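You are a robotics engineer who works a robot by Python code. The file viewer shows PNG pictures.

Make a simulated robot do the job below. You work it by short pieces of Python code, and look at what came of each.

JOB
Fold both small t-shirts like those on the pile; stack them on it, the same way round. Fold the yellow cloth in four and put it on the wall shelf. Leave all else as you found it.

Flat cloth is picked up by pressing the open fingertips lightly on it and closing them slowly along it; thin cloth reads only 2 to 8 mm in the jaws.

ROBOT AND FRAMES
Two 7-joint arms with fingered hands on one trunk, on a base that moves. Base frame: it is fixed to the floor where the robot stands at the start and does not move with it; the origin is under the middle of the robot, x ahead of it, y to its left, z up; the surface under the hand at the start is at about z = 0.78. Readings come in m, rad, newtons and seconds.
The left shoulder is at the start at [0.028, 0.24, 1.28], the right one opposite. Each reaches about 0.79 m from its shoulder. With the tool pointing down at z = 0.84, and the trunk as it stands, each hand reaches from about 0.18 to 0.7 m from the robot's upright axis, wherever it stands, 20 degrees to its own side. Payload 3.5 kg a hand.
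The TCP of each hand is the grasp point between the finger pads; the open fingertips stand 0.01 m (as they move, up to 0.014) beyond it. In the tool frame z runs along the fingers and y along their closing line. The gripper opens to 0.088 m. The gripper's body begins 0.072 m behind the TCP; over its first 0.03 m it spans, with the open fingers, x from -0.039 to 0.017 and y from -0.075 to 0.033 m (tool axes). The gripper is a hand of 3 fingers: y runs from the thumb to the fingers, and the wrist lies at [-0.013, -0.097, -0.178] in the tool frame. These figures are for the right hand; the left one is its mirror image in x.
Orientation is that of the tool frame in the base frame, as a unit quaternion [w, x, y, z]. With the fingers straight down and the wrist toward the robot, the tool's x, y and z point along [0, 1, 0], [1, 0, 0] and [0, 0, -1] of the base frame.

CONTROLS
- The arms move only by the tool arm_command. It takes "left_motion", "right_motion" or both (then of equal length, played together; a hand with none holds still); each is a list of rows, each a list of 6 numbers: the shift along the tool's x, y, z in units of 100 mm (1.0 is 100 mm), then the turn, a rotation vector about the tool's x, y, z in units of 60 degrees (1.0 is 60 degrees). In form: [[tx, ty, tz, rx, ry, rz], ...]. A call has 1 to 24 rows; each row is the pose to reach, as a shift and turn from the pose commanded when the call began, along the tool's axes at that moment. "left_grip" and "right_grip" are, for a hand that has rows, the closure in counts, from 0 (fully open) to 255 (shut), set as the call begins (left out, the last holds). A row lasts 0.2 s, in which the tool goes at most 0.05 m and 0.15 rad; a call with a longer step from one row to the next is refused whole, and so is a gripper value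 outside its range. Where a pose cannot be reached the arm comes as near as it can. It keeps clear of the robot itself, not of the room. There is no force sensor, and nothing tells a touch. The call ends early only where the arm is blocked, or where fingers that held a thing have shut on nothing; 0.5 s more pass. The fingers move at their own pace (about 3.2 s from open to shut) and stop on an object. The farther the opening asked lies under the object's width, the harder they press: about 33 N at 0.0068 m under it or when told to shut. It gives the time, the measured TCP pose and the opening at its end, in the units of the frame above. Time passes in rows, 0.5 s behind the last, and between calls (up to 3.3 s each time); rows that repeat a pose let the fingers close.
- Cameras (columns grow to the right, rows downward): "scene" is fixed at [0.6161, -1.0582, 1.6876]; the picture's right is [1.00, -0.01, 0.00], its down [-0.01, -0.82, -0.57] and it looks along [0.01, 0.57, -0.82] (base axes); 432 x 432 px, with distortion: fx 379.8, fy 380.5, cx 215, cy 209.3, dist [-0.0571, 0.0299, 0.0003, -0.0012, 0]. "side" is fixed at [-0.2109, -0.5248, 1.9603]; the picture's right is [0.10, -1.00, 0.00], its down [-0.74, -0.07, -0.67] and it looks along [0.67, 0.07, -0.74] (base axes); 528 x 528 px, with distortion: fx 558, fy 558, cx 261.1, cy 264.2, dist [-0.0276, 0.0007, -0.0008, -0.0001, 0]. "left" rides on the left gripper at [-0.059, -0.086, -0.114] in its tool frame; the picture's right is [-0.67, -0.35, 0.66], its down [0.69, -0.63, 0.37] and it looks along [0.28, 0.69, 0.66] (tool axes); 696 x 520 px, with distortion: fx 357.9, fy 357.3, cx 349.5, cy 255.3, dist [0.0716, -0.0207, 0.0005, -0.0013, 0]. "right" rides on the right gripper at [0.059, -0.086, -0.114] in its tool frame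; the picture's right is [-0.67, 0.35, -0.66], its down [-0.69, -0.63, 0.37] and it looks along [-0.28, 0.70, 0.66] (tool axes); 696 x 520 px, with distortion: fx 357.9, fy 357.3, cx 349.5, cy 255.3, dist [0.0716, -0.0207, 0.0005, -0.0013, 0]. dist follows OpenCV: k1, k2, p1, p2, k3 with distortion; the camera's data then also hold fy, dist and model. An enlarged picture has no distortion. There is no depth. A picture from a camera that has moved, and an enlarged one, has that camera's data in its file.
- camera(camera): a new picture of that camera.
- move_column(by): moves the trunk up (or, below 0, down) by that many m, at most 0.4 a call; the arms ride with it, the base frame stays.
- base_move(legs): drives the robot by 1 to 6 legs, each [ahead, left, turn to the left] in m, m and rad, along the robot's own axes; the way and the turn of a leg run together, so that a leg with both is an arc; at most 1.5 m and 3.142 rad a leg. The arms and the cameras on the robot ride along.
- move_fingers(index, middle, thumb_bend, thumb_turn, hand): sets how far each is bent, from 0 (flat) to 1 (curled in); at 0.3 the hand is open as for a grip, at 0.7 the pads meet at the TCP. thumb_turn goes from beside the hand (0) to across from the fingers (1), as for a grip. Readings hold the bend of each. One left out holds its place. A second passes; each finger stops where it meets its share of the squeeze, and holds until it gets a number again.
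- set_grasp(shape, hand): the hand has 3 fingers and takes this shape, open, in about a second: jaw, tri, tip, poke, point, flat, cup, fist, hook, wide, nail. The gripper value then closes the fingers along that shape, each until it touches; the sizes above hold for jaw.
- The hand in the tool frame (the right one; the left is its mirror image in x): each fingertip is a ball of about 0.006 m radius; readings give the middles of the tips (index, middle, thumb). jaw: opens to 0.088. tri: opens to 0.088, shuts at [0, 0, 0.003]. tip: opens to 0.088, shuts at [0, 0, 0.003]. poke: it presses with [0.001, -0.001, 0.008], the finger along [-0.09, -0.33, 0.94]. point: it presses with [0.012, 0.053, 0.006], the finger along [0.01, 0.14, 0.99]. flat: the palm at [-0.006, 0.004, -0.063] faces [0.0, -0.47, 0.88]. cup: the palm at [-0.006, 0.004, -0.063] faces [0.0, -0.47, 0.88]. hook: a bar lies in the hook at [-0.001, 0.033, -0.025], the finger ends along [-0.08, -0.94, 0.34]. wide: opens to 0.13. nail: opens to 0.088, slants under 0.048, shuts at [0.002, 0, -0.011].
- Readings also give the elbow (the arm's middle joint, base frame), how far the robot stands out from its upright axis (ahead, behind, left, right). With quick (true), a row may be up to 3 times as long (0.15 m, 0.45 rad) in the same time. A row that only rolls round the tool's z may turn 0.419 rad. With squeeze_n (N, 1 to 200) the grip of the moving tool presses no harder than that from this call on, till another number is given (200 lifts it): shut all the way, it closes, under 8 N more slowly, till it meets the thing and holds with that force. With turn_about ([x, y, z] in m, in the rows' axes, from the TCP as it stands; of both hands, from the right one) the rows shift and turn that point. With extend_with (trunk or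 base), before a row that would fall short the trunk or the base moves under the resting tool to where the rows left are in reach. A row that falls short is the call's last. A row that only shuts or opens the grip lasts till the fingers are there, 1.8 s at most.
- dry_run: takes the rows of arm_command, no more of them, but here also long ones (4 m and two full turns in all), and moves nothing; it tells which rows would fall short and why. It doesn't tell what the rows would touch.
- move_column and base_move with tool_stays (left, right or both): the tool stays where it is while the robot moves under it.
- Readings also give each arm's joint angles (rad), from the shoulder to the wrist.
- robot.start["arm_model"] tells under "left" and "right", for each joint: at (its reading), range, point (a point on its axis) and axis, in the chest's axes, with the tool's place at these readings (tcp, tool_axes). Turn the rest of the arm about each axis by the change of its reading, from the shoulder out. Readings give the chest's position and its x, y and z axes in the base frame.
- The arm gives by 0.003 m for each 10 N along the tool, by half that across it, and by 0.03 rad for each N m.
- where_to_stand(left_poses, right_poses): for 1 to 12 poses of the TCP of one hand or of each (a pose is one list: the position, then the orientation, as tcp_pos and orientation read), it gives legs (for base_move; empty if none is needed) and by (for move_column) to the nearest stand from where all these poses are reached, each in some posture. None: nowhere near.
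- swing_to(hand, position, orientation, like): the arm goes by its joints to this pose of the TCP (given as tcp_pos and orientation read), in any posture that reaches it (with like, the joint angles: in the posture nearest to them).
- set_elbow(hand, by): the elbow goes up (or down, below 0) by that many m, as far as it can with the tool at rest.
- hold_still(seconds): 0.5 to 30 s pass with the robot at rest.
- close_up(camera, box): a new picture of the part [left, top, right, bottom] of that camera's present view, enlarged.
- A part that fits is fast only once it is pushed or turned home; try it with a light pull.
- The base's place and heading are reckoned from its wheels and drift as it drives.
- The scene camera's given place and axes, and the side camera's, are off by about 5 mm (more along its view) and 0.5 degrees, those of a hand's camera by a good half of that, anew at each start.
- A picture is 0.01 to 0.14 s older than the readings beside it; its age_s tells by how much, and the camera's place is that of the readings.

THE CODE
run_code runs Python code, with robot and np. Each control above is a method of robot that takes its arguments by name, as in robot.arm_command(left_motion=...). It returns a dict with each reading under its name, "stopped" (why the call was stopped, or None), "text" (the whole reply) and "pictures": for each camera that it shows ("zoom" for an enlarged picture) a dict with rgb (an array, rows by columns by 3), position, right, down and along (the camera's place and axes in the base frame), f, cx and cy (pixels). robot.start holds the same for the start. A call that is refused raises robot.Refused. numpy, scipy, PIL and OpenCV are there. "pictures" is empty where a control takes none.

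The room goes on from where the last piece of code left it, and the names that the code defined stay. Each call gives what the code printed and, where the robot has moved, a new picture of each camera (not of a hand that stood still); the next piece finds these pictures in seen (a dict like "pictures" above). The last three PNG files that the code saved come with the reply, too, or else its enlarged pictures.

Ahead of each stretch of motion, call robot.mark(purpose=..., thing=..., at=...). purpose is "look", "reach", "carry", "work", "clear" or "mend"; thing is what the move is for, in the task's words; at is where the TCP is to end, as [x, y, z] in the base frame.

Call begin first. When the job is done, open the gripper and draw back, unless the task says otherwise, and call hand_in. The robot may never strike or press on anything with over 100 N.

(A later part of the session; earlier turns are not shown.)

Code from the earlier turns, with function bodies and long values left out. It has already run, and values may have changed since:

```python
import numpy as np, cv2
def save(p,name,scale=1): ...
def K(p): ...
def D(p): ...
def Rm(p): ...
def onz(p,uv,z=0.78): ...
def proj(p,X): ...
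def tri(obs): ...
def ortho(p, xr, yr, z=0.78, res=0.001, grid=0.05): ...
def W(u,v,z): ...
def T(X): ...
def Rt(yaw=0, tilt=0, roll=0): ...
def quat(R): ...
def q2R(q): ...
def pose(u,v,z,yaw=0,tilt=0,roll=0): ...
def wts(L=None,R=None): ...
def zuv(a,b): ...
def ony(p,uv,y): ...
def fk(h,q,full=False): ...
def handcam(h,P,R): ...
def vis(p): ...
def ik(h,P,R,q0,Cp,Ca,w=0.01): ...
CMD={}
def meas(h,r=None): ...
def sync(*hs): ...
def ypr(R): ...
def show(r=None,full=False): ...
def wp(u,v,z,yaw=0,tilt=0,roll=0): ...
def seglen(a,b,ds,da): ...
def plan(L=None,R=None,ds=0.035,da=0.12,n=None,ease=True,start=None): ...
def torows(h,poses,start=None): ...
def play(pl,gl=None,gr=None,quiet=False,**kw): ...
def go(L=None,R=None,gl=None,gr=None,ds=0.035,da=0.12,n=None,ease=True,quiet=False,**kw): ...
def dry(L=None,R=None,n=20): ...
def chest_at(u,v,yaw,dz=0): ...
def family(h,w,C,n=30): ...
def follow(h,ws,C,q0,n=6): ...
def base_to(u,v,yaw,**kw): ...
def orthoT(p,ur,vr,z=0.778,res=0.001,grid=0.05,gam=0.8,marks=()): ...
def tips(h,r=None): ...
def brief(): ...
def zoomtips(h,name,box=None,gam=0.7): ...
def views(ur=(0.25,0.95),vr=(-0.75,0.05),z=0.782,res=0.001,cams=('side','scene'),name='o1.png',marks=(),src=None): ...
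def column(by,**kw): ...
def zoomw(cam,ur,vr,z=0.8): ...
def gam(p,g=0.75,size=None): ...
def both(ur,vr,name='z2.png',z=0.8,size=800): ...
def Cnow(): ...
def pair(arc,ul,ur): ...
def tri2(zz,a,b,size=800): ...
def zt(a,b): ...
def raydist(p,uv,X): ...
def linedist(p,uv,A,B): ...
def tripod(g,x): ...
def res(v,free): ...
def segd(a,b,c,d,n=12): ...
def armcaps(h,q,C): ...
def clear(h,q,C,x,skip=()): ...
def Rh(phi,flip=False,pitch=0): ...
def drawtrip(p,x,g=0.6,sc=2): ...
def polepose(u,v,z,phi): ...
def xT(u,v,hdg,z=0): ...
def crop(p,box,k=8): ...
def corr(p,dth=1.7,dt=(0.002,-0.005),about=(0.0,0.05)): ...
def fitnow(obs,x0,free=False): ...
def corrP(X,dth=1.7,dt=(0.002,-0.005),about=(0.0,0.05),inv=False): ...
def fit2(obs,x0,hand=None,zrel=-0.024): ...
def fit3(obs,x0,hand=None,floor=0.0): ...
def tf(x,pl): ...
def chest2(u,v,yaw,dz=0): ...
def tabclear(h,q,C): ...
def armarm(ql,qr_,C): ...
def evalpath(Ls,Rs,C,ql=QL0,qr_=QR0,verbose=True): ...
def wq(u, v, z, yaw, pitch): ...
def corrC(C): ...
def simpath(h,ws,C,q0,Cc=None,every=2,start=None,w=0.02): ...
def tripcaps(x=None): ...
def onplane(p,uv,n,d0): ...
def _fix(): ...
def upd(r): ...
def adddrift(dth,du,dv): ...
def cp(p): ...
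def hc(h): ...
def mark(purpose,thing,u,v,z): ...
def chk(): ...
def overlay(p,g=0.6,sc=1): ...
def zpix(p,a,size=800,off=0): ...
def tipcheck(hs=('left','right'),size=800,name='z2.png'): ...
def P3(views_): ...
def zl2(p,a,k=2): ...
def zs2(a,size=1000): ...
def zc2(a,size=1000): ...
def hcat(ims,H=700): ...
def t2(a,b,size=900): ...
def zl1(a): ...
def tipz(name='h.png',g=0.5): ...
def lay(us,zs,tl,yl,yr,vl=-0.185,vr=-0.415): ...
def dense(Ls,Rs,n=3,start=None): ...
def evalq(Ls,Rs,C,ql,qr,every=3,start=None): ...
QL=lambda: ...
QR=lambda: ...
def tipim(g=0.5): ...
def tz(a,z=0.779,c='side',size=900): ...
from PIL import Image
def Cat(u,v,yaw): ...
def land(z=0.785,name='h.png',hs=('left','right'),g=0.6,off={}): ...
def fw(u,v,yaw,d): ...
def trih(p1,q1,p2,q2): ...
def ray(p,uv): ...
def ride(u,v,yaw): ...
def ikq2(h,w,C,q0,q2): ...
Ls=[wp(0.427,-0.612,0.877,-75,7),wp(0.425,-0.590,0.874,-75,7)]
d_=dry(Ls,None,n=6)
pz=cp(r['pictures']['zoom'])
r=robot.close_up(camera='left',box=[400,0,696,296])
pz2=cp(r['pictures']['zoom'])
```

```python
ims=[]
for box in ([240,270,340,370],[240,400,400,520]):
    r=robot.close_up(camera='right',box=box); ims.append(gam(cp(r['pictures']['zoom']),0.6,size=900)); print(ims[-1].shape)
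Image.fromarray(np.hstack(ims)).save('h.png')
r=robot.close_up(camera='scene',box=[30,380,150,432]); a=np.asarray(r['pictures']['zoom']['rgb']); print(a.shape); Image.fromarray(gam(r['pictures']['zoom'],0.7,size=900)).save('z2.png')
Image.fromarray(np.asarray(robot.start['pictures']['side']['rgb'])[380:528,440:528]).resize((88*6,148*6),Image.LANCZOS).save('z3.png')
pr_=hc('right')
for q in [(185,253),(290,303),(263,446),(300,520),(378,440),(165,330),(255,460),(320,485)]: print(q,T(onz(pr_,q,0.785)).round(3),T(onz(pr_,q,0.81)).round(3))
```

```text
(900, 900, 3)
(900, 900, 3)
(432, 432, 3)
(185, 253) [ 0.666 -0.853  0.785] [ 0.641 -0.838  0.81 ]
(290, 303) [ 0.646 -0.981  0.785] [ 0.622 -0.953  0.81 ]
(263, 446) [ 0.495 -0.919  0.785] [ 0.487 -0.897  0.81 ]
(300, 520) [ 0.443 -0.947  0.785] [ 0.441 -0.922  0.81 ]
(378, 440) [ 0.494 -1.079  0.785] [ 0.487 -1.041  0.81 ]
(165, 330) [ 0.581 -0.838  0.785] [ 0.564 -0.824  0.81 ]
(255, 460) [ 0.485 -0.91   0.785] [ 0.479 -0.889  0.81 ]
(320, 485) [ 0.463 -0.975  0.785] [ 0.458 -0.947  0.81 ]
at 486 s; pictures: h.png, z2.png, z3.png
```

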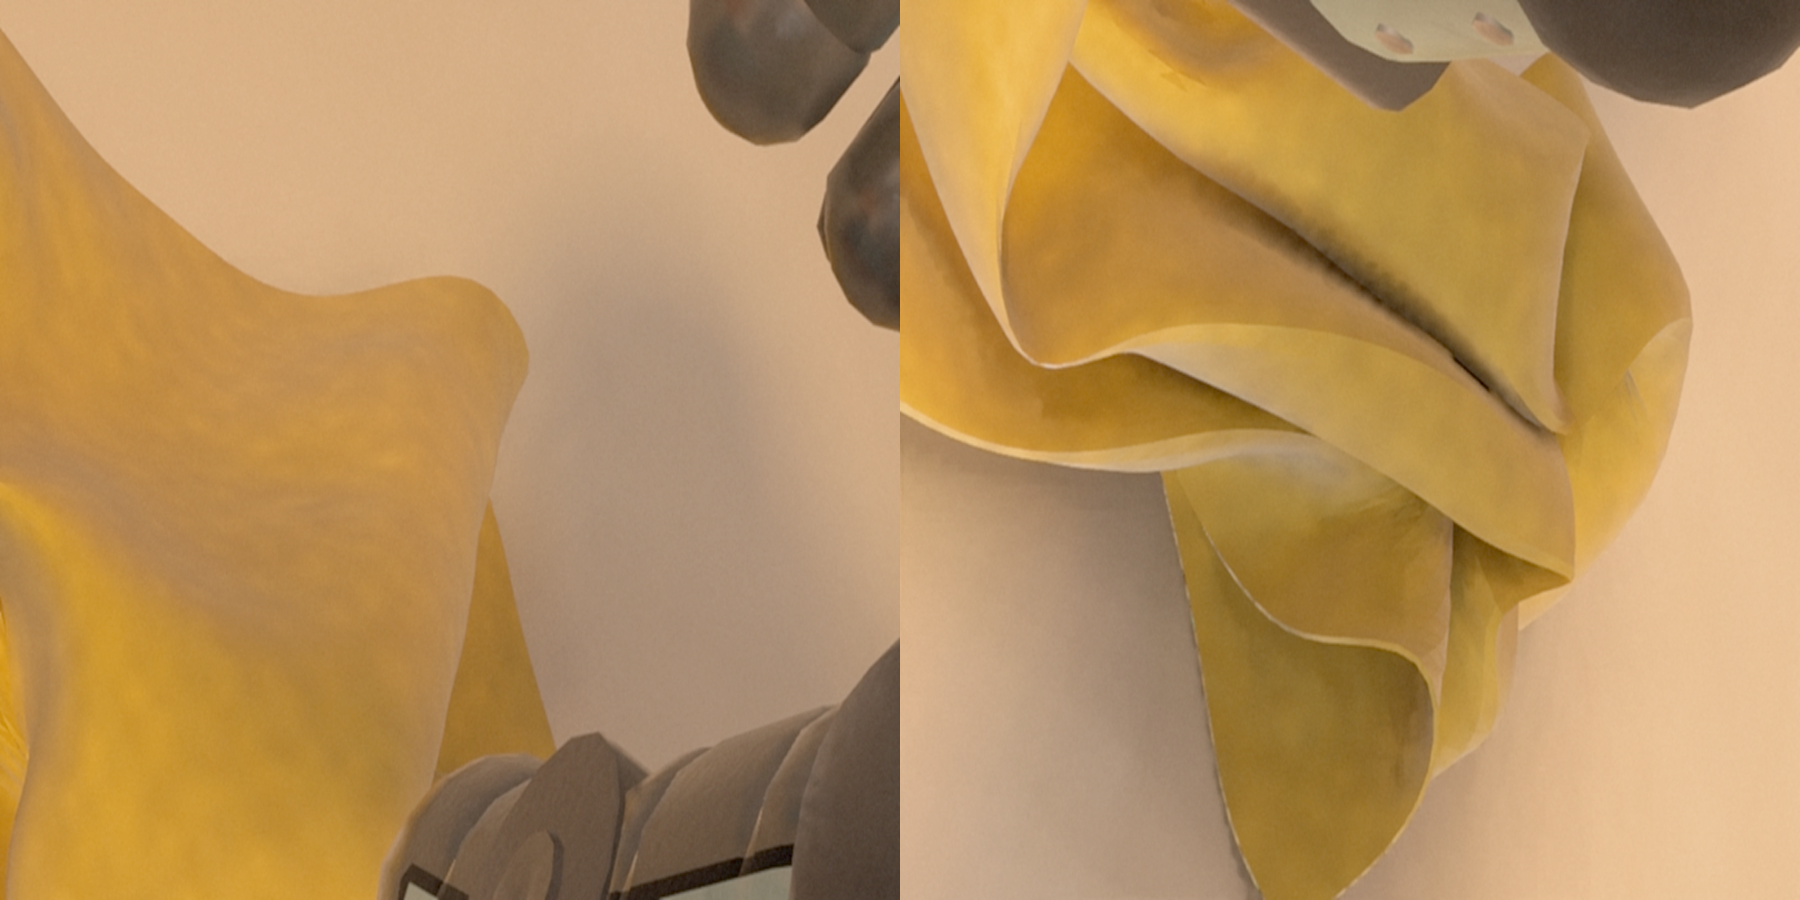

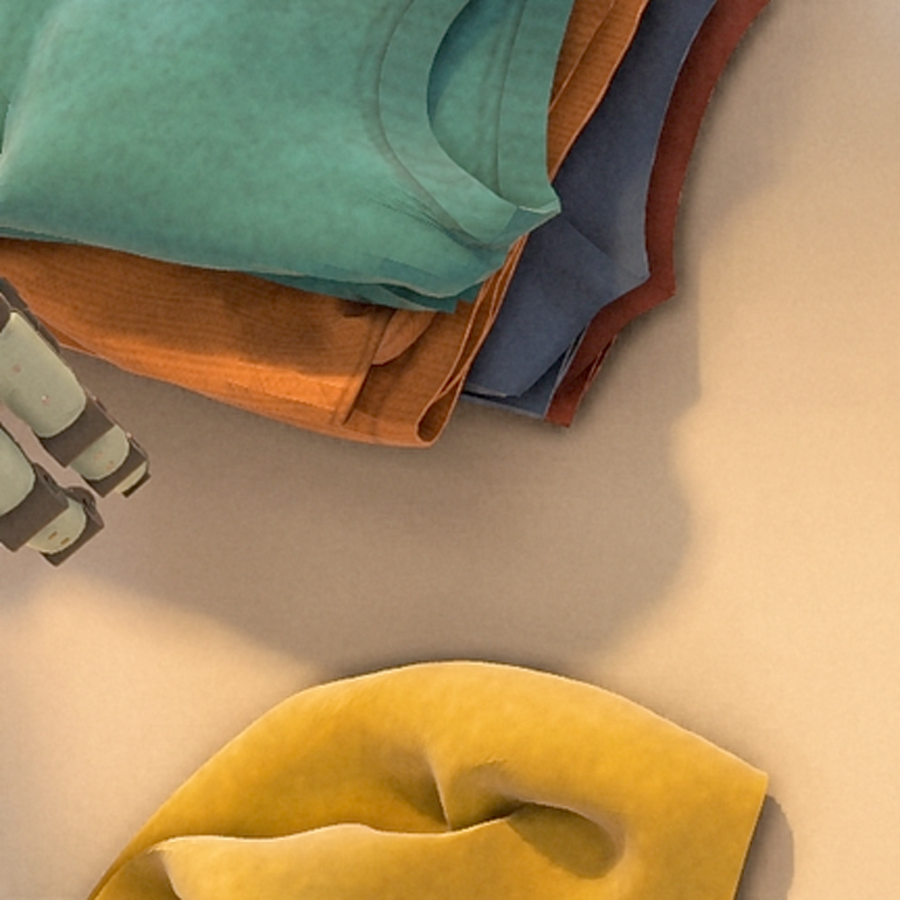

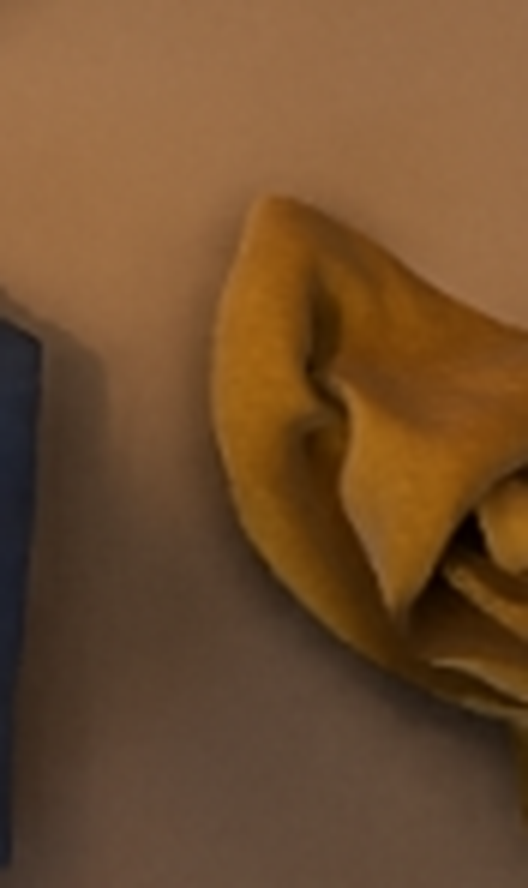

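```python
for b in [(0.10,-0.16,-12),(0.10,-0.165,-20)]:
    print(b); q=QR()
    for f in (0.33,0.66,1):
        C2=Cat(0.091+(b[0]-0.091)*f,-0.118+(b[1]+0.118)*f,-33.6+(b[2]+33.6)*f); q,e,pp=ik('right',*CMD['right'],q,*C2,w=0.02); print('  ',q.round(2),T(pp[3]).round(2),clear('right',q,C2,None))
    simpath('right',[wp(0.44,-0.93,0.88,-42,8),wp(0.44,-0.95,0.79,-42,3),wp(0.45,-0.93,0.95,-42,10),wp(0.62,-0.85,1.12,-30,30),wp(0.66,-0.6,1.12,-10,30)],C2,q,every=3)
```

```text
(0.1, -0.16, -12)
   [ 0.73  0.6   0.28  1.39  0.85 -1.32  0.31] [ 0.15 -0.59  0.96] (np.float64(0.118), 'fore6')
   [ 0.54  0.65  0.43  1.57  0.9  -1.4   0.38] [ 0.15 -0.6   0.94] (np.float64(0.115), 'upper0')
   [ 0.36  0.68  0.6   1.72  0.95 -1.47  0.43] [ 0.16 -0.61  0.93] (np.float64(0.113), 'fore0')
0 [ 0.48 -0.84  0.94] [-34.  18.   0.] e0.000 q [ 0.36  0.69  0.62  1.66  0.95 -1.46  0.41] el [ 0.16 -0.62  0.93] wr [ 0.35 -0.77  1.08] (np.float64(0.107), 'fore6') tab 0.11
3 [ 0.45 -0.92  0.89] [-41.   9.   0.] e0.000 q [ 0.41  0.8   0.65  1.27  0.93 -1.38  0.29] el [ 0.16 -0.64  0.96] wr [ 0.34 -0.85  1.05] (np.float64(0.075), 'fore6') tab 0.09
6 [ 0.44 -0.95  0.79] [-42.   3.   0.] e0.000 q [ 0.55  0.84  0.57  0.76  0.88 -1.09  0.01] el [ 0.2  -0.65  0.98] wr [ 0.35 -0.89  0.97] (np.float64(0.089), 'fore6') tab 0.05
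9 [ 0.45 -0.94  0.89] [-42.   7.   0.] e0.000 q [ 0.49  0.85  0.63  1.13  0.93 -1.37  0.26] el [ 0.18 -0.65  0.98] wr [ 0.35 -0.87  1.05] (np.float64(0.071), 'fore6') tab 0.10
12 [ 0.48 -0.92  0.98] [-40.  13.   0.] e0.000 q [ 0.56  0.89  0.62  1.3   0.97 -1.52  0.38] el [ 0.19 -0.65  0.99] wr [ 0.37 -0.84  1.13] (np.float64(0.082), 'fore6') tab 0.13
15 [ 0.55 -0.88  1.05] [-35.  21.   1.] e0.000 q [ 0.73  0.88  0.52  1.32  0.93 -1.48  0.4 ] el [ 0.23 -0.65  1.01] wr [ 0.41 -0.81  1.18] (np.float64(0.119), 'fore6') tab 0.12
18 [ 0.62 -0.85  1.12] [-30.  30.   0.] e0.000 q [ 0.93  0.86  0.41  1.25  0.86 -1.38  0.35] el [ 0.28 -0.64  1.05] wr [ 0.46 -0.78  1.22] (np.float64(0.152), 'upper5') tab 0.13
21 [ 0.64 -0.75  1.12] [-22.  30.   0.] e0.000 q [ 0.89  0.75  0.35  1.53  0.93 -1.55  0.49] el [ 0.29 -0.62  1.02] wr [ 0.47 -0.7   1.23] (np.float64(0.151), 'upper5') tab 0.10
24 [ 0.65 -0.65  1.12] [-14.  30.  -0.] e0.000 q [ 0.9   0.64  0.25  1.72  0.97 -1.67  0.62] el [ 0.31 -0.59  1.  ] wr [ 0.48 -0.62  1.23] (np.float64(0.151), 'upper5') tab 0.08
26 [ 0.66 -0.6   1.12] [-10.  30.   0.] e0.000 q [ 0.92  0.59  0.19  1.78  0.97 -1.72  0.67] el [ 0.32 -0.58  1.  ] wr [ 0.49 -0.58  1.23] (np.float64(0.152), 'upper5') tab 0.07
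(0.1, -0.165, -20)
   [ 0.78  0.57  0.23  1.35  0.83 -1.3   0.3 ] [ 0.15 -0.59  0.96] (np.float64(0.114), 'upper5')
   [ 0.65  0.6   0.32  1.51  0.85 -1.38  0.37] [ 0.15 -0.6   0.95] (np.float64(0.114), 'fore0')
   [ 0.53  0.62  0.41  1.65  0.88 -1.45  0.44] [ 0.15 -0.61  0.93] (np.float64(0.108), 'upper0')
0 [ 0.48 -0.84  0.94] [-34.  18.   0.] e0.000 q [ 0.53  0.64  0.42  1.59  0.88 -1.44  0.42] el [ 0.15 -0.62  0.94] wr [ 0.35 -0.77  1.08] (np.float64(0.104), 'fore6') tab 0.11
3 [ 0.45 -0.92  0.89] [-41.   9.   0.] e0.000 q [ 0.61  0.74  0.45  1.19  0.87 -1.35  0.31] el [ 0.16 -0.64  0.97] wr [ 0.34 -0.85  1.05] (np.float64(0.069), 'fore6') tab 0.09
6 [ 0.44 -0.95  0.79] [-42.   3.   0.] e0.000 q [ 0.77  0.77  0.38  0.63  0.82 -1.02  0.  ] el [ 0.19 -0.65  1.  ] wr [ 0.35 -0.89  0.97] (np.float64(0.081), 'fore6') tab 0.05
9 [ 0.45 -0.94  0.89] [-42.   7.   0.] e0.000 q [ 0.69  0.78  0.44  1.05  0.86 -1.33  0.26] el [ 0.17 -0.65  0.99] wr [ 0.35 -0.87  1.05] (np.float64(0.066), 'fore6') tab 0.10
12 [ 0.48 -0.92  0.98] [-40.  13.   0.] e0.000 q [ 0.76  0.79  0.43  1.22  0.89 -1.48  0.38] el [ 0.19 -0.66  1.  ] wr [ 0.37 -0.84  1.13] (np.float64(0.078), 'fore6') tab 0.14
15 [ 0.55 -0.88  1.05] [-35.  21.   1.] e0.000 q [ 0.92  0.76  0.35  1.23  0.85 -1.43  0.38] el [ 0.23 -0.65  1.02] wr [ 0.41 -0.81  1.18] (np.float64(0.116), 'fore6') tab 0.14
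18 [ 0.62 -0.85  1.12] [-30.  30.   0.] e0.000 q [ 1.11  0.72  0.26  1.13  0.78 -1.3   0.32] el [ 0.27 -0.64  1.06] wr [ 0.46 -0.78  1.22] (np.float64(0.124), 'upper5') tab 0.15
21 [ 0.64 -0.75  1.12] [-22.  30.   0.] e0.000 q [ 1.05  0.61  0.22  1.41  0.84 -1.48  0.45] el [ 0.28 -0.61  1.03] wr [ 0.47 -0.7   1.23] (np.float64(0.123), 'upper5') tab 0.11
24 [ 0.65 -0.65  1.12] [-14.  30.  -0.] e0.000 q [ 1.04  0.49  0.14  1.6   0.87 -1.6   0.55] el [ 0.29 -0.58  1.01] wr [ 0.48 -0.62  1.23] (np.float64(0.123), 'upper5') tab 0.09
26 [ 0.66 -0.6   1.12] [-10.  30.   0.] e0.000 q [ 1.05  0.43  0.09  1.65  0.88 -1.64  0.59] el [ 0.3  -0.57  1.01] wr [ 0.49 -0.58  1.23] (np.float64(0.123), 'upper5') tab 0.09
at 486 s; pictures: none, as the robot has not moved
```

```python
mark('reach','yellow cloth',0.44,-0.95,0.79)
r=base_to(0.10,-0.158,-13,tool_stays='right'); chk()
Rs=[wp(0.47,-0.885,0.925,-45,14),wp(0.45,-0.94,0.875,-52,8)]
simpath('right',Rs,Cnow(),QR())
```

```text
t 489.8 stopped: None
  left uvz [ 0.5971 -0.3144  0.9255] ypr [-34.7  11.8   0.1] w 0.0374 cmd-meas [0. 0. 0.] elbow [0.53 0.05 1.16] q [1.66, 0.62, -1.56, 1.86, 0.99, -1.3, 1.92]
  right uvz [ 0.4917 -0.819   0.9506] ypr [-31.9  20.1  -0.1] w 0.0374 cmd-meas [0. 0. 0.] elbow [ 0.15 -0.61  0.93] q [0.37, 0.69, 0.56, 1.72, 0.95, -1.47, 0.45]
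  base [ 0.101 -0.154] -12.7 chest [ 0.116 -0.161  1.146] out [0.57, 0.26, 0.35, 0.59] trunk [-0.223, 0.231]
trip R (np.float64(0.11), 'upper0') L (np.float64(0.564), 'cam5') tab 0.185 0.108 aa (np.float64(0.3083462995465052), 'cam/upper')
0 [ 0.49 -0.84  0.94] [-35.  19.   0.] e0.000 q [ 0.38  0.7   0.57  1.66  0.91 -1.46  0.47] el [ 0.16 -0.62  0.93] wr [ 0.36 -0.76  1.08] (np.float64(0.111), 'fore6') tab 0.11
2 [ 0.47 -0.89  0.92] [-45.  14.   0.] e0.000 q [ 0.44  0.75  0.58  1.46  0.81 -1.45  0.53] el [ 0.17 -0.63  0.95] wr [ 0.36 -0.8   1.07] (np.float64(0.1), 'fore6') tab 0.10
4 [ 0.45 -0.93  0.88] [-51.   9.   0.] e0.000 q [ 0.49  0.8   0.57  1.2   0.75 -1.35  0.48] el [ 0.18 -0.64  0.96] wr [ 0.37 -0.84  1.04] (np.float64(0.09), 'fore6') tab 0.09
5 [ 0.45 -0.94  0.88] [-52.   8.  -0.] e0.000 q [ 0.51  0.81  0.57  1.13  0.74 -1.32  0.47] el [ 0.18 -0.64  0.97] wr [ 0.37 -0.85  1.04] (np.float64(0.088), 'fore6') tab 0.09
at 490 s; pictures: scene, left, side
```

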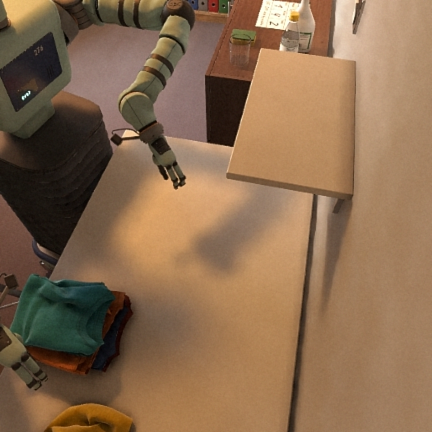

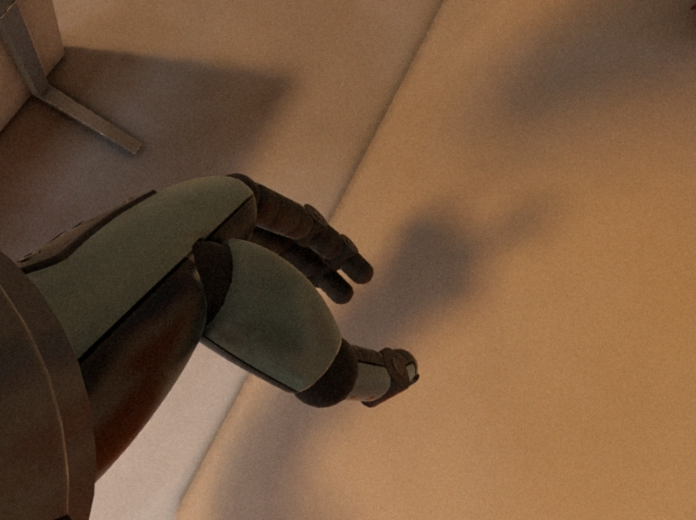

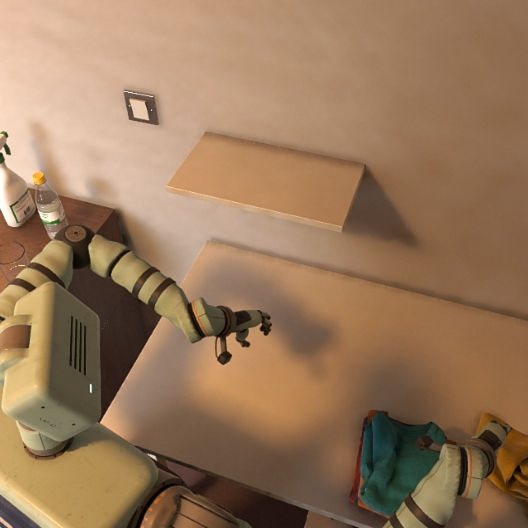

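```python
pA=hc('right')
Rs=[wp(0.465,-0.885,0.925,-45,14),wp(0.435,-0.945,0.875,-50,8)]
r=go(None,Rs,gr=135); chk()
pB=hc('right'); Image.fromarray(gam(pB,0.55)).resize((1392,1040),Image.LANCZOS).save('h.png')
```

```text
t 491.5 stopped: None
  left uvz [ 0.5971 -0.3144  0.9254] ypr [-34.7  11.8   0.1] w 0.0374 cmd-meas [-0.      0.0001  0.0001] elbow [0.53 0.05 1.16] q [1.66, 0.62, -1.56, 1.86, 0.99, -1.3, 1.92]
  right uvz [ 0.4349 -0.9451  0.8746] ypr [-50.1   7.9   0.2] w 0.0403 cmd-meas [0.0001 0.0001 0.0004] elbow [ 0.17 -0.64  0.97] q [0.47, 0.83, 0.6, 1.16, 0.81, -1.33, 0.42]
  base [ 0.101 -0.154] -12.7 chest [ 0.116 -0.162  1.146] out [0.57, 0.26, 0.35, 0.74] trunk [-0.223, 0.231]
trip R (np.float64(0.073), 'fore6') L (np.float64(0.564), 'cam5') tab 0.185 0.094 aa (np.float64(0.30831843009013765), 'fore/upper')
at 491 s; pictures: scene, right, side, h.png
```

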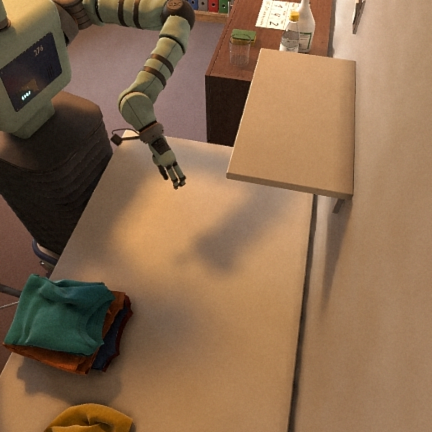

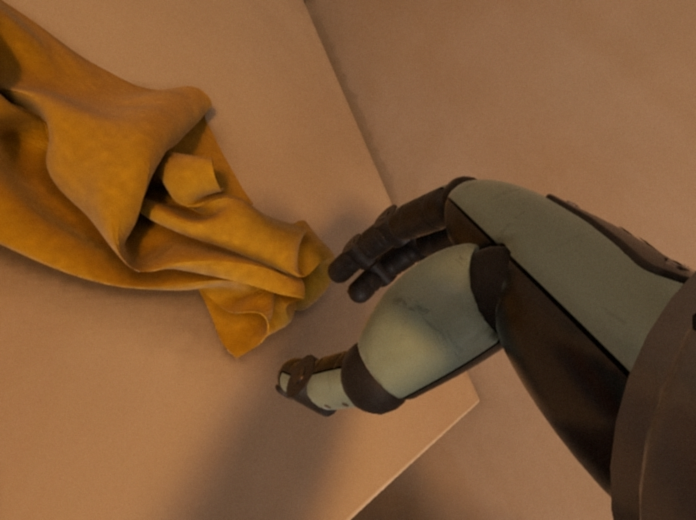

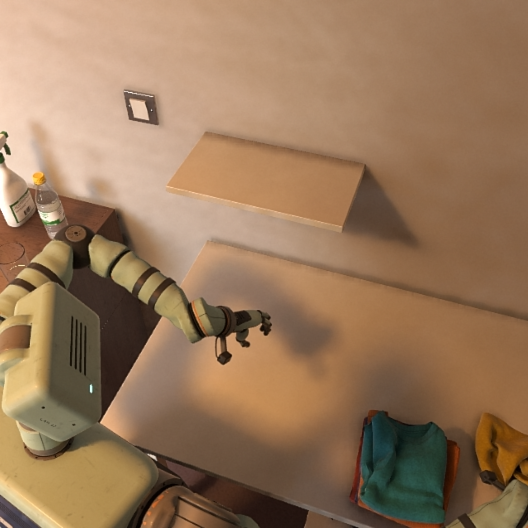

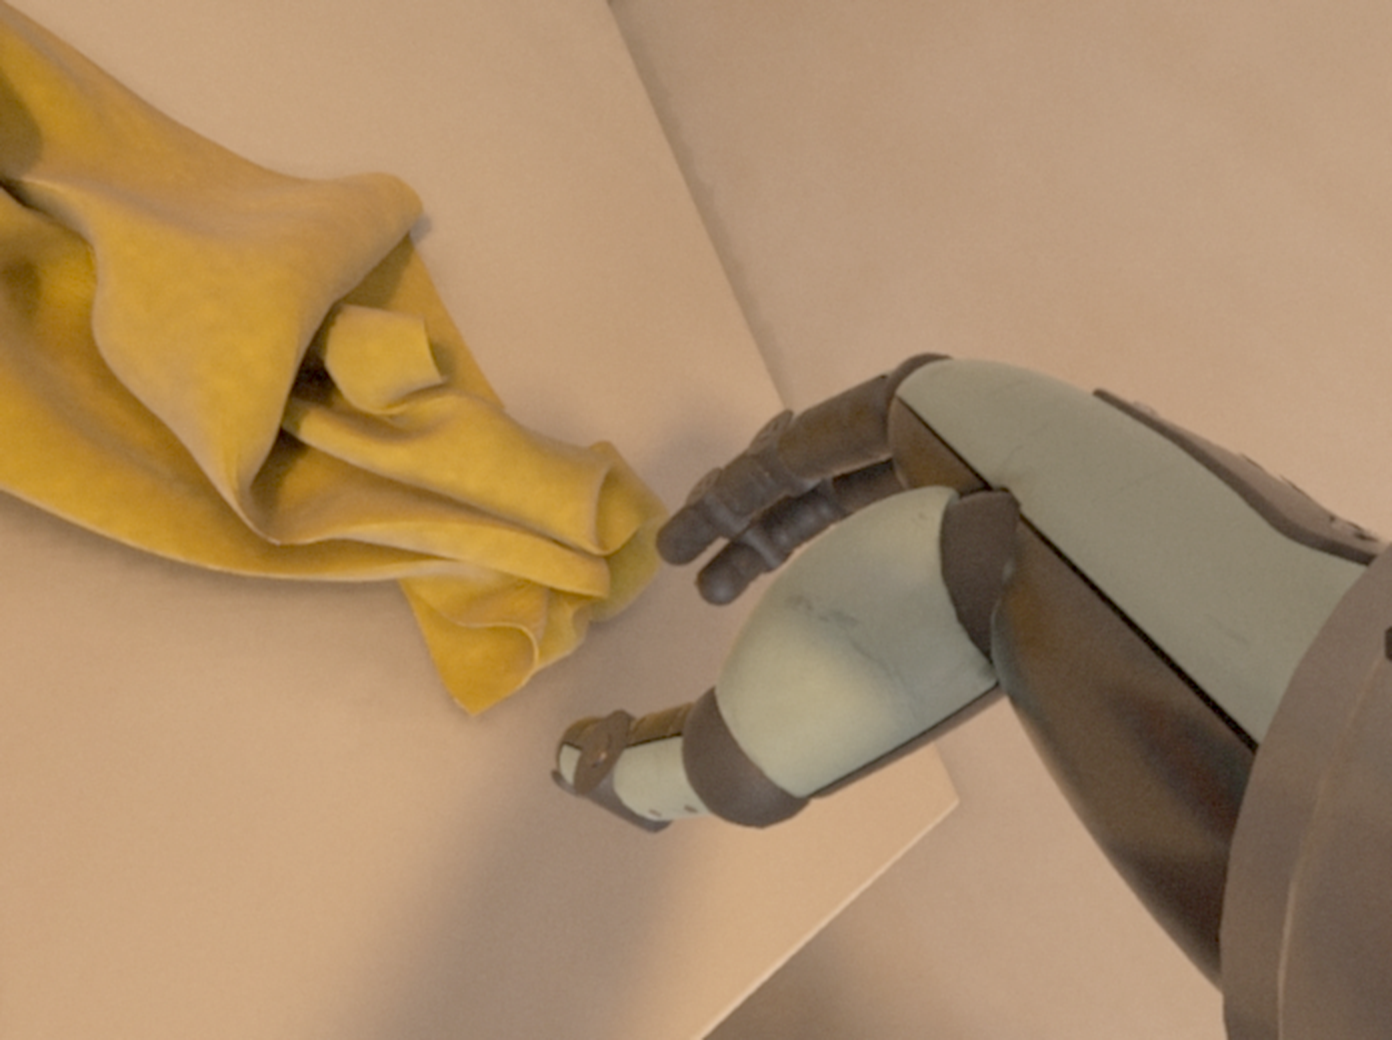

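```python
r=robot.close_up(camera='right',box=[130,130,360,380]); pz=cp(r['pictures']['zoom']); Image.fromarray(gam(pz,0.6,size=1000)).save('h.png')
for q in [(236,357),(218,325),(200,292),(262,342),(290,322),(333,265)]: print(q,T(onz(pB,q,0.783)).round(3))
print('curl',P3([(pB,(266,318)),(pA,(318,487))]),'edge junction',P3([(pB,(200,291)),(pA,(284,464))]),'fold tip',P3([(pB,(135,271)),(pA,(265,447))]))
print(T(onz(pB,(478,401),0.781)).round(3))
zz=both((0.33,0.60),(-0.81,-0.56),z=0.85,size=950)
```

```text
(236, 357) [ 0.446 -0.956  0.783]
(218, 325) [ 0.467 -0.95   0.783]
(200, 292) [ 0.489 -0.944  0.783]
(262, 342) [ 0.451 -0.976  0.783]
(290, 322) [ 0.46  -1.003  0.783]
(333, 265) [ 0.503 -1.071  0.783]
curl (array([ 0.471, -1.005,  0.755]), array([0.0023, 0.0023])) edge junction (array([ 0.487, -0.944,  0.781]), array([0.0032, 0.0032])) fold tip (array([ 0.491, -0.901,  0.808]), array([0.0017, 0.0017]))
[ 0.337 -1.226  0.781]
at 491 s; pictures: h.png, z2.png
```

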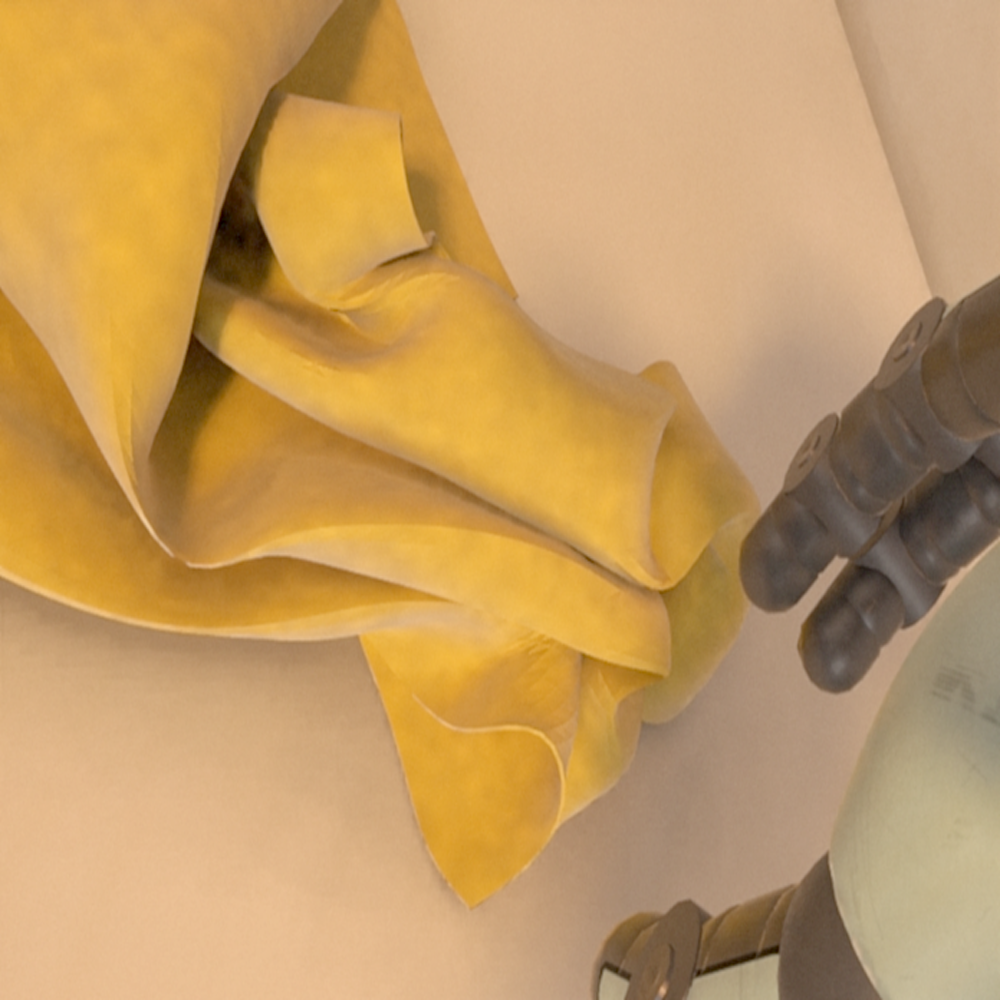

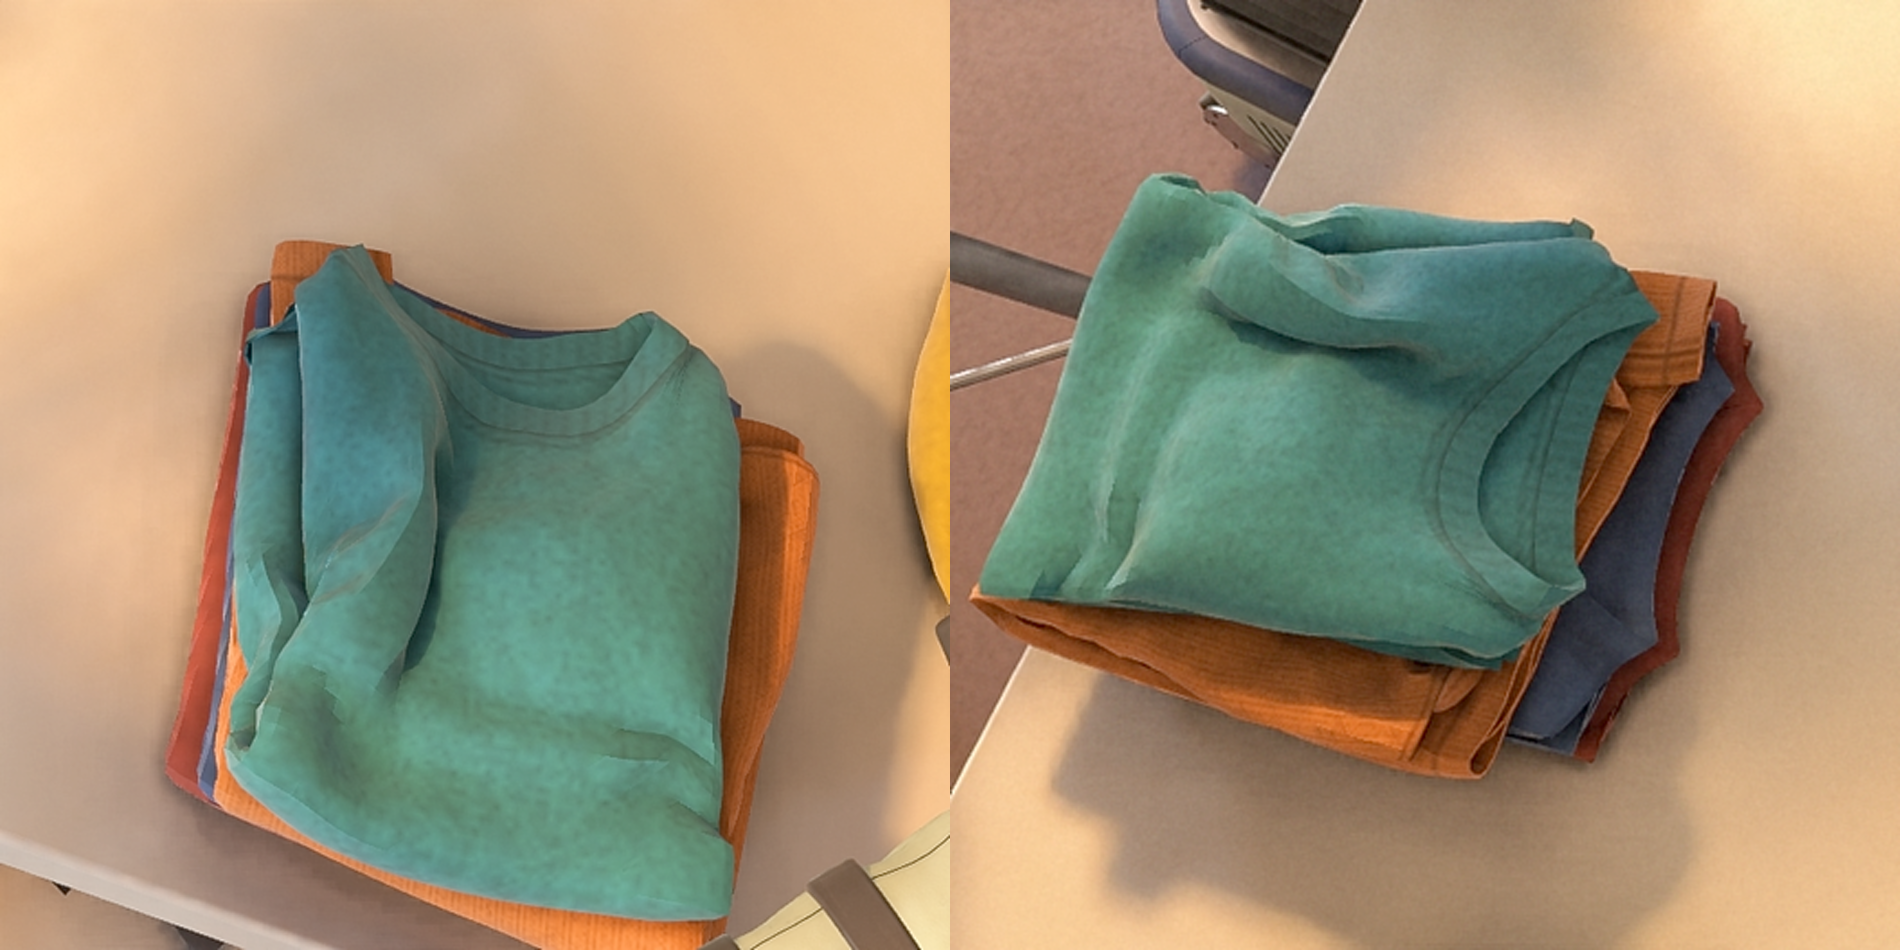

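```python
Rs=[wp(0.440,-0.950,0.83,-42,5),wp(0.441,-0.952,0.803,-38,3)]
r=go(None,Rs,gr=165,n=6); chk(); brief(); print(tips('right').round(3)); land(hs=('right',),z=0.783,off={'right':(0.006,-0.005)})
Image.open('h.png').crop((150,180,480,480)).resize((1100,1000),Image.LANCZOS).save('h.png')
```

```text
t 493.1 stopped: None
  left uvz [ 0.5971 -0.3146  0.9254] ypr [-34.7  11.8   0.1] w 0.0374 cmd-meas [0.     0.0002 0.0001] elbow [0.53 0.05 1.16] q [1.66, 0.62, -1.56, 1.86, 0.99, -1.3, 1.92]
  right uvz [ 0.4407 -0.9524  0.8025] ypr [-37.8   2.9   0.1] w 0.0313 cmd-meas [0.0003 0.0004 0.0005] elbow [ 0.19 -0.65  0.99] q [0.59, 0.87, 0.54, 0.72, 0.97, -1.12, -0.08]
  base [ 0.101 -0.154] -12.7 chest [ 0.116 -0.162  1.146] out [0.57, 0.26, 0.35, 0.74] trunk [-0.223, 0.231]
trip R (np.float64(0.08), 'fore6') L (np.float64(0.564), 'cam5') tab 0.185 0.056 aa (np.float64(0.3038017473384193), 'cam/upper')
l z 0.9254 d -0.0001 w 0.0374 tips [[0.0244, 0.003], [0.0241, 0.0036], [-0.0244, 0.0024]] | r z 0.8025 d -0.0005 w 0.0313 tips [[0.0211, 0.0036], [0.0219, 0.0026], [-0.0222, 0.0019]]
[[ 0.46  -0.962  0.8  ]
 [ 0.453 -0.973  0.801]
 [ 0.424 -0.938  0.799]]
at 493 s; pictures: scene, right, side, h.png
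```

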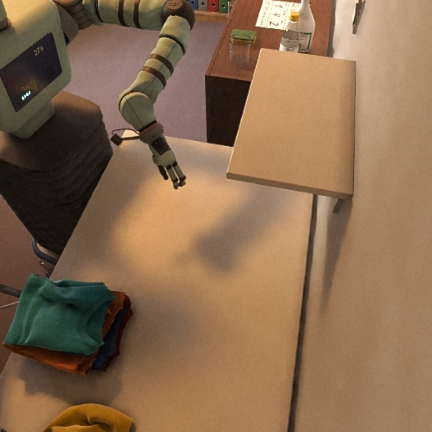

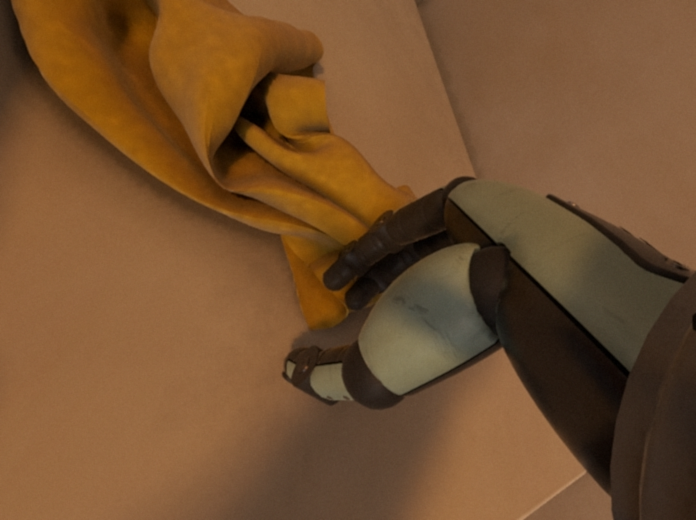

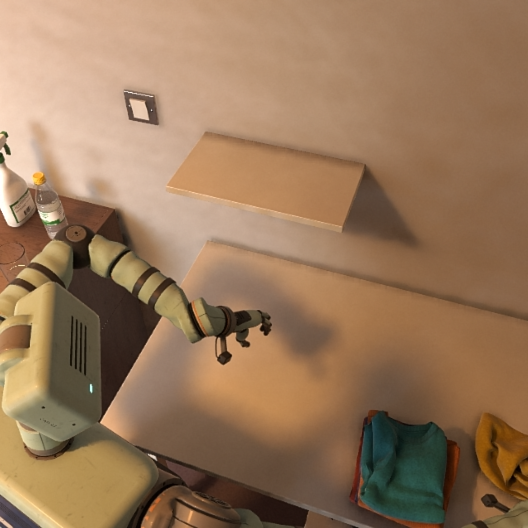

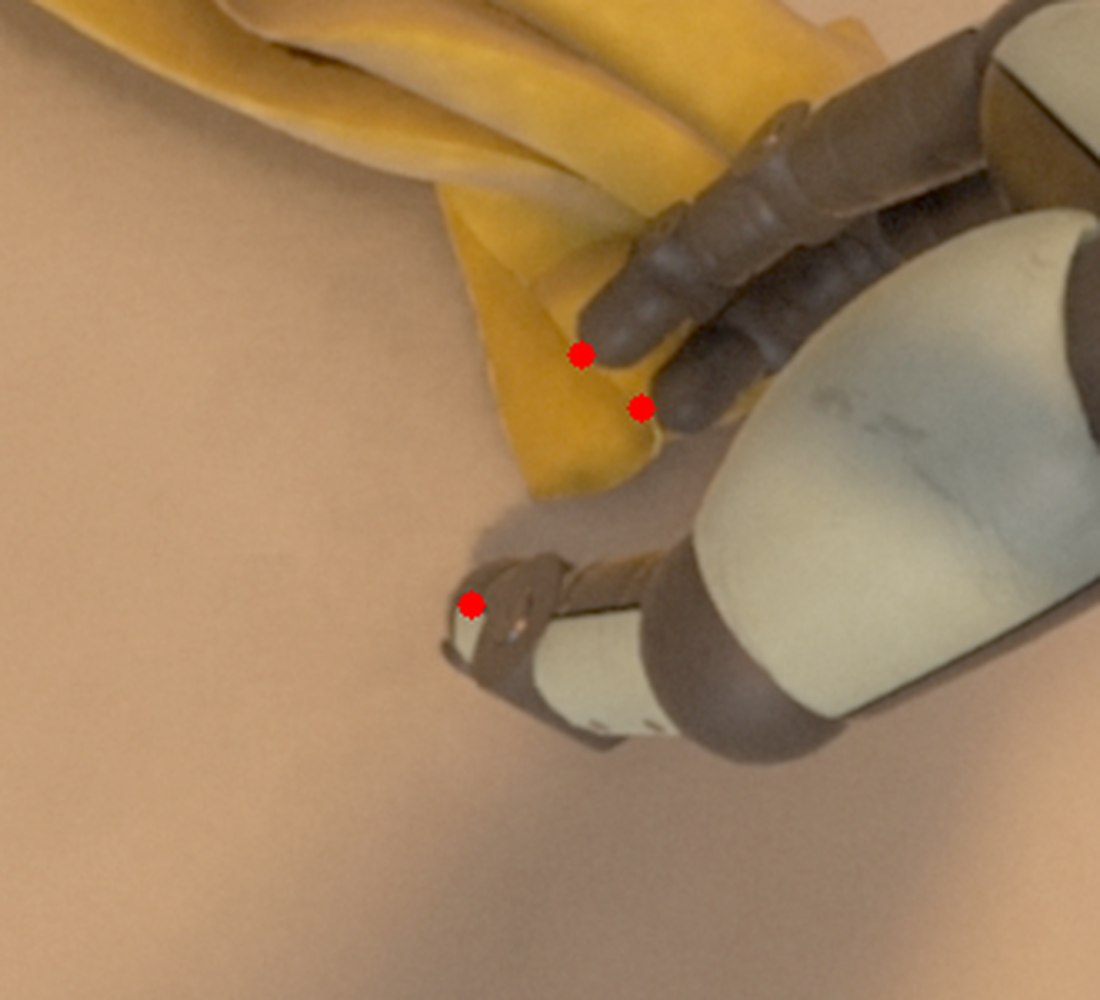

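```python
r=go(None,[wp(0.4445,-0.9535,0.7895,-38,3)],n=2,quiet=True); brief()
r=go(None,[wp(*fw(0.4445,-0.9535,-38,0.004),0.7895,-38,3)],gr=255,n=7,ease=False,squeeze_n=12); brief()
Image.fromarray(zoomtips('right',None,gam=0.5)).save('h.png')
```

```text
l z 0.9257 d 0.0002 w 0.0374 tips [[0.0244, 0.003], [0.0241, 0.0036], [-0.0244, 0.0024]] | r z 0.7912 d 0.0017 w 0.0317 tips [[0.0211, 0.0036], [0.0219, 0.0026], [-0.0231, 0.0022]]
t 497.0 stopped: None
  left uvz [ 0.5969 -0.3139  0.9257] ypr [-34.5  11.9   0.1] w 0.0374 cmd-meas [ 0.0002 -0.0005 -0.0002] elbow [0.53 0.05 1.16] q [1.66, 0.62, -1.56, 1.86, 0.99, -1.3, 1.92]
  right uvz [ 0.4481 -0.9568  0.7911] ypr [-37.8   2.9   0.1] w 0.0 cmd-meas [-0.0004  0.0008 -0.0016] elbow [ 0.21 -0.66  1.01] q [0.67, 0.89, 0.52, 0.54, 0.95, -1.02, -0.19]
  base [ 0.101 -0.154] -12.7 chest [ 0.115 -0.161  1.146] out [0.57, 0.26, 0.35, 0.74] trunk [-0.223, 0.231]
l z 0.9257 d 0.0002 w 0.0374 tips [[0.0244, 0.003], [0.0241, 0.0036], [-0.0244, 0.0024]] | r z 0.7911 d 0.0016 w 0.0000 tips [[0.0013, 0.0027], [-0.0018, 0.003], [-0.0059, 0.0039]]
at 497 s; pictures: scene, right, side, h.png
```

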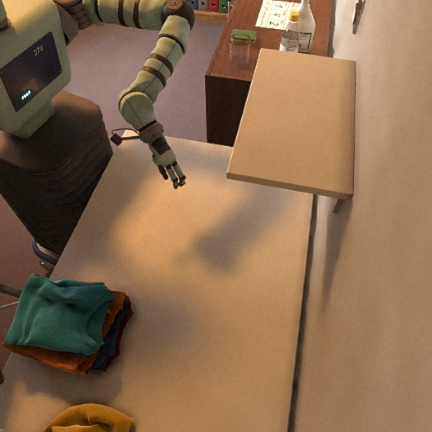

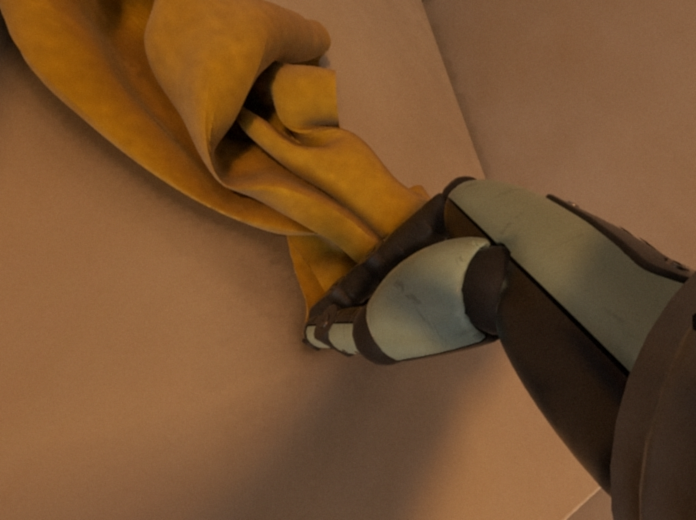

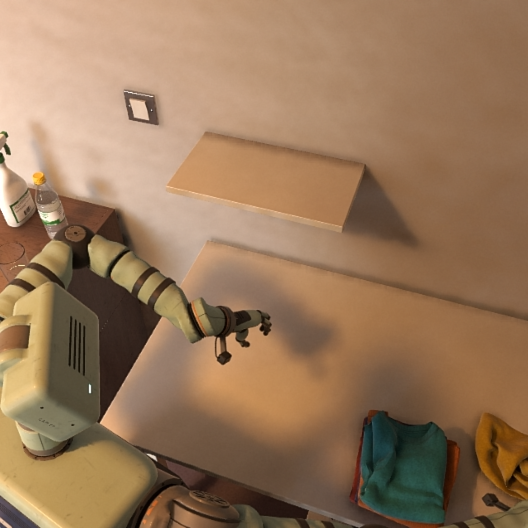

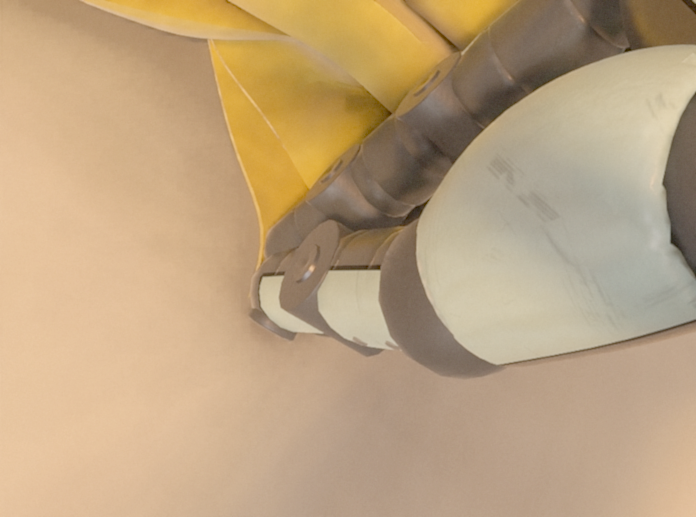

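```python
mark('carry','yellow cloth',0.62,-0.45,1.15)
r=go(None,[wp(0.450,-0.956,0.825,-40,4)],n=3); brief()
Image.fromarray(zoomtips('right',None,gam=0.5)).save('h.png')
```

```text
t 498.0 stopped: None
  left uvz [ 0.5972 -0.3146  0.9254] ypr [-34.7  11.8   0.1] w 0.0374 cmd-meas [-0.0001  0.0003  0.0001] elbow [0.53 0.05 1.16] q [1.66, 0.62, -1.56, 1.86, 0.99, -1.3, 1.92]
  right uvz [ 0.4506 -0.9568  0.8244] ypr [-39.8   3.8  -0.1] w 0.0 cmd-meas [-0.0006  0.0008  0.0006] elbow [ 0.2  -0.65  1.  ] q [0.61, 0.89, 0.52, 0.75, 0.93, -1.14, 0.0]
  base [ 0.101 -0.154] -12.7 chest [ 0.116 -0.162  1.146] out [0.57, 0.26, 0.35, 0.74] trunk [-0.223, 0.231]
l z 0.9254 d -0.0001 w 0.0374 tips [[0.0244, 0.003], [0.0241, 0.0036], [-0.0244, 0.0024]] | r z 0.8244 d -0.0006 w 0.0000 tips [[0.0033, 0.0043], [0.0, 0.0029], [-0.0043, 0.0027]]
at 498 s; pictures: scene, right, side, h.png
```

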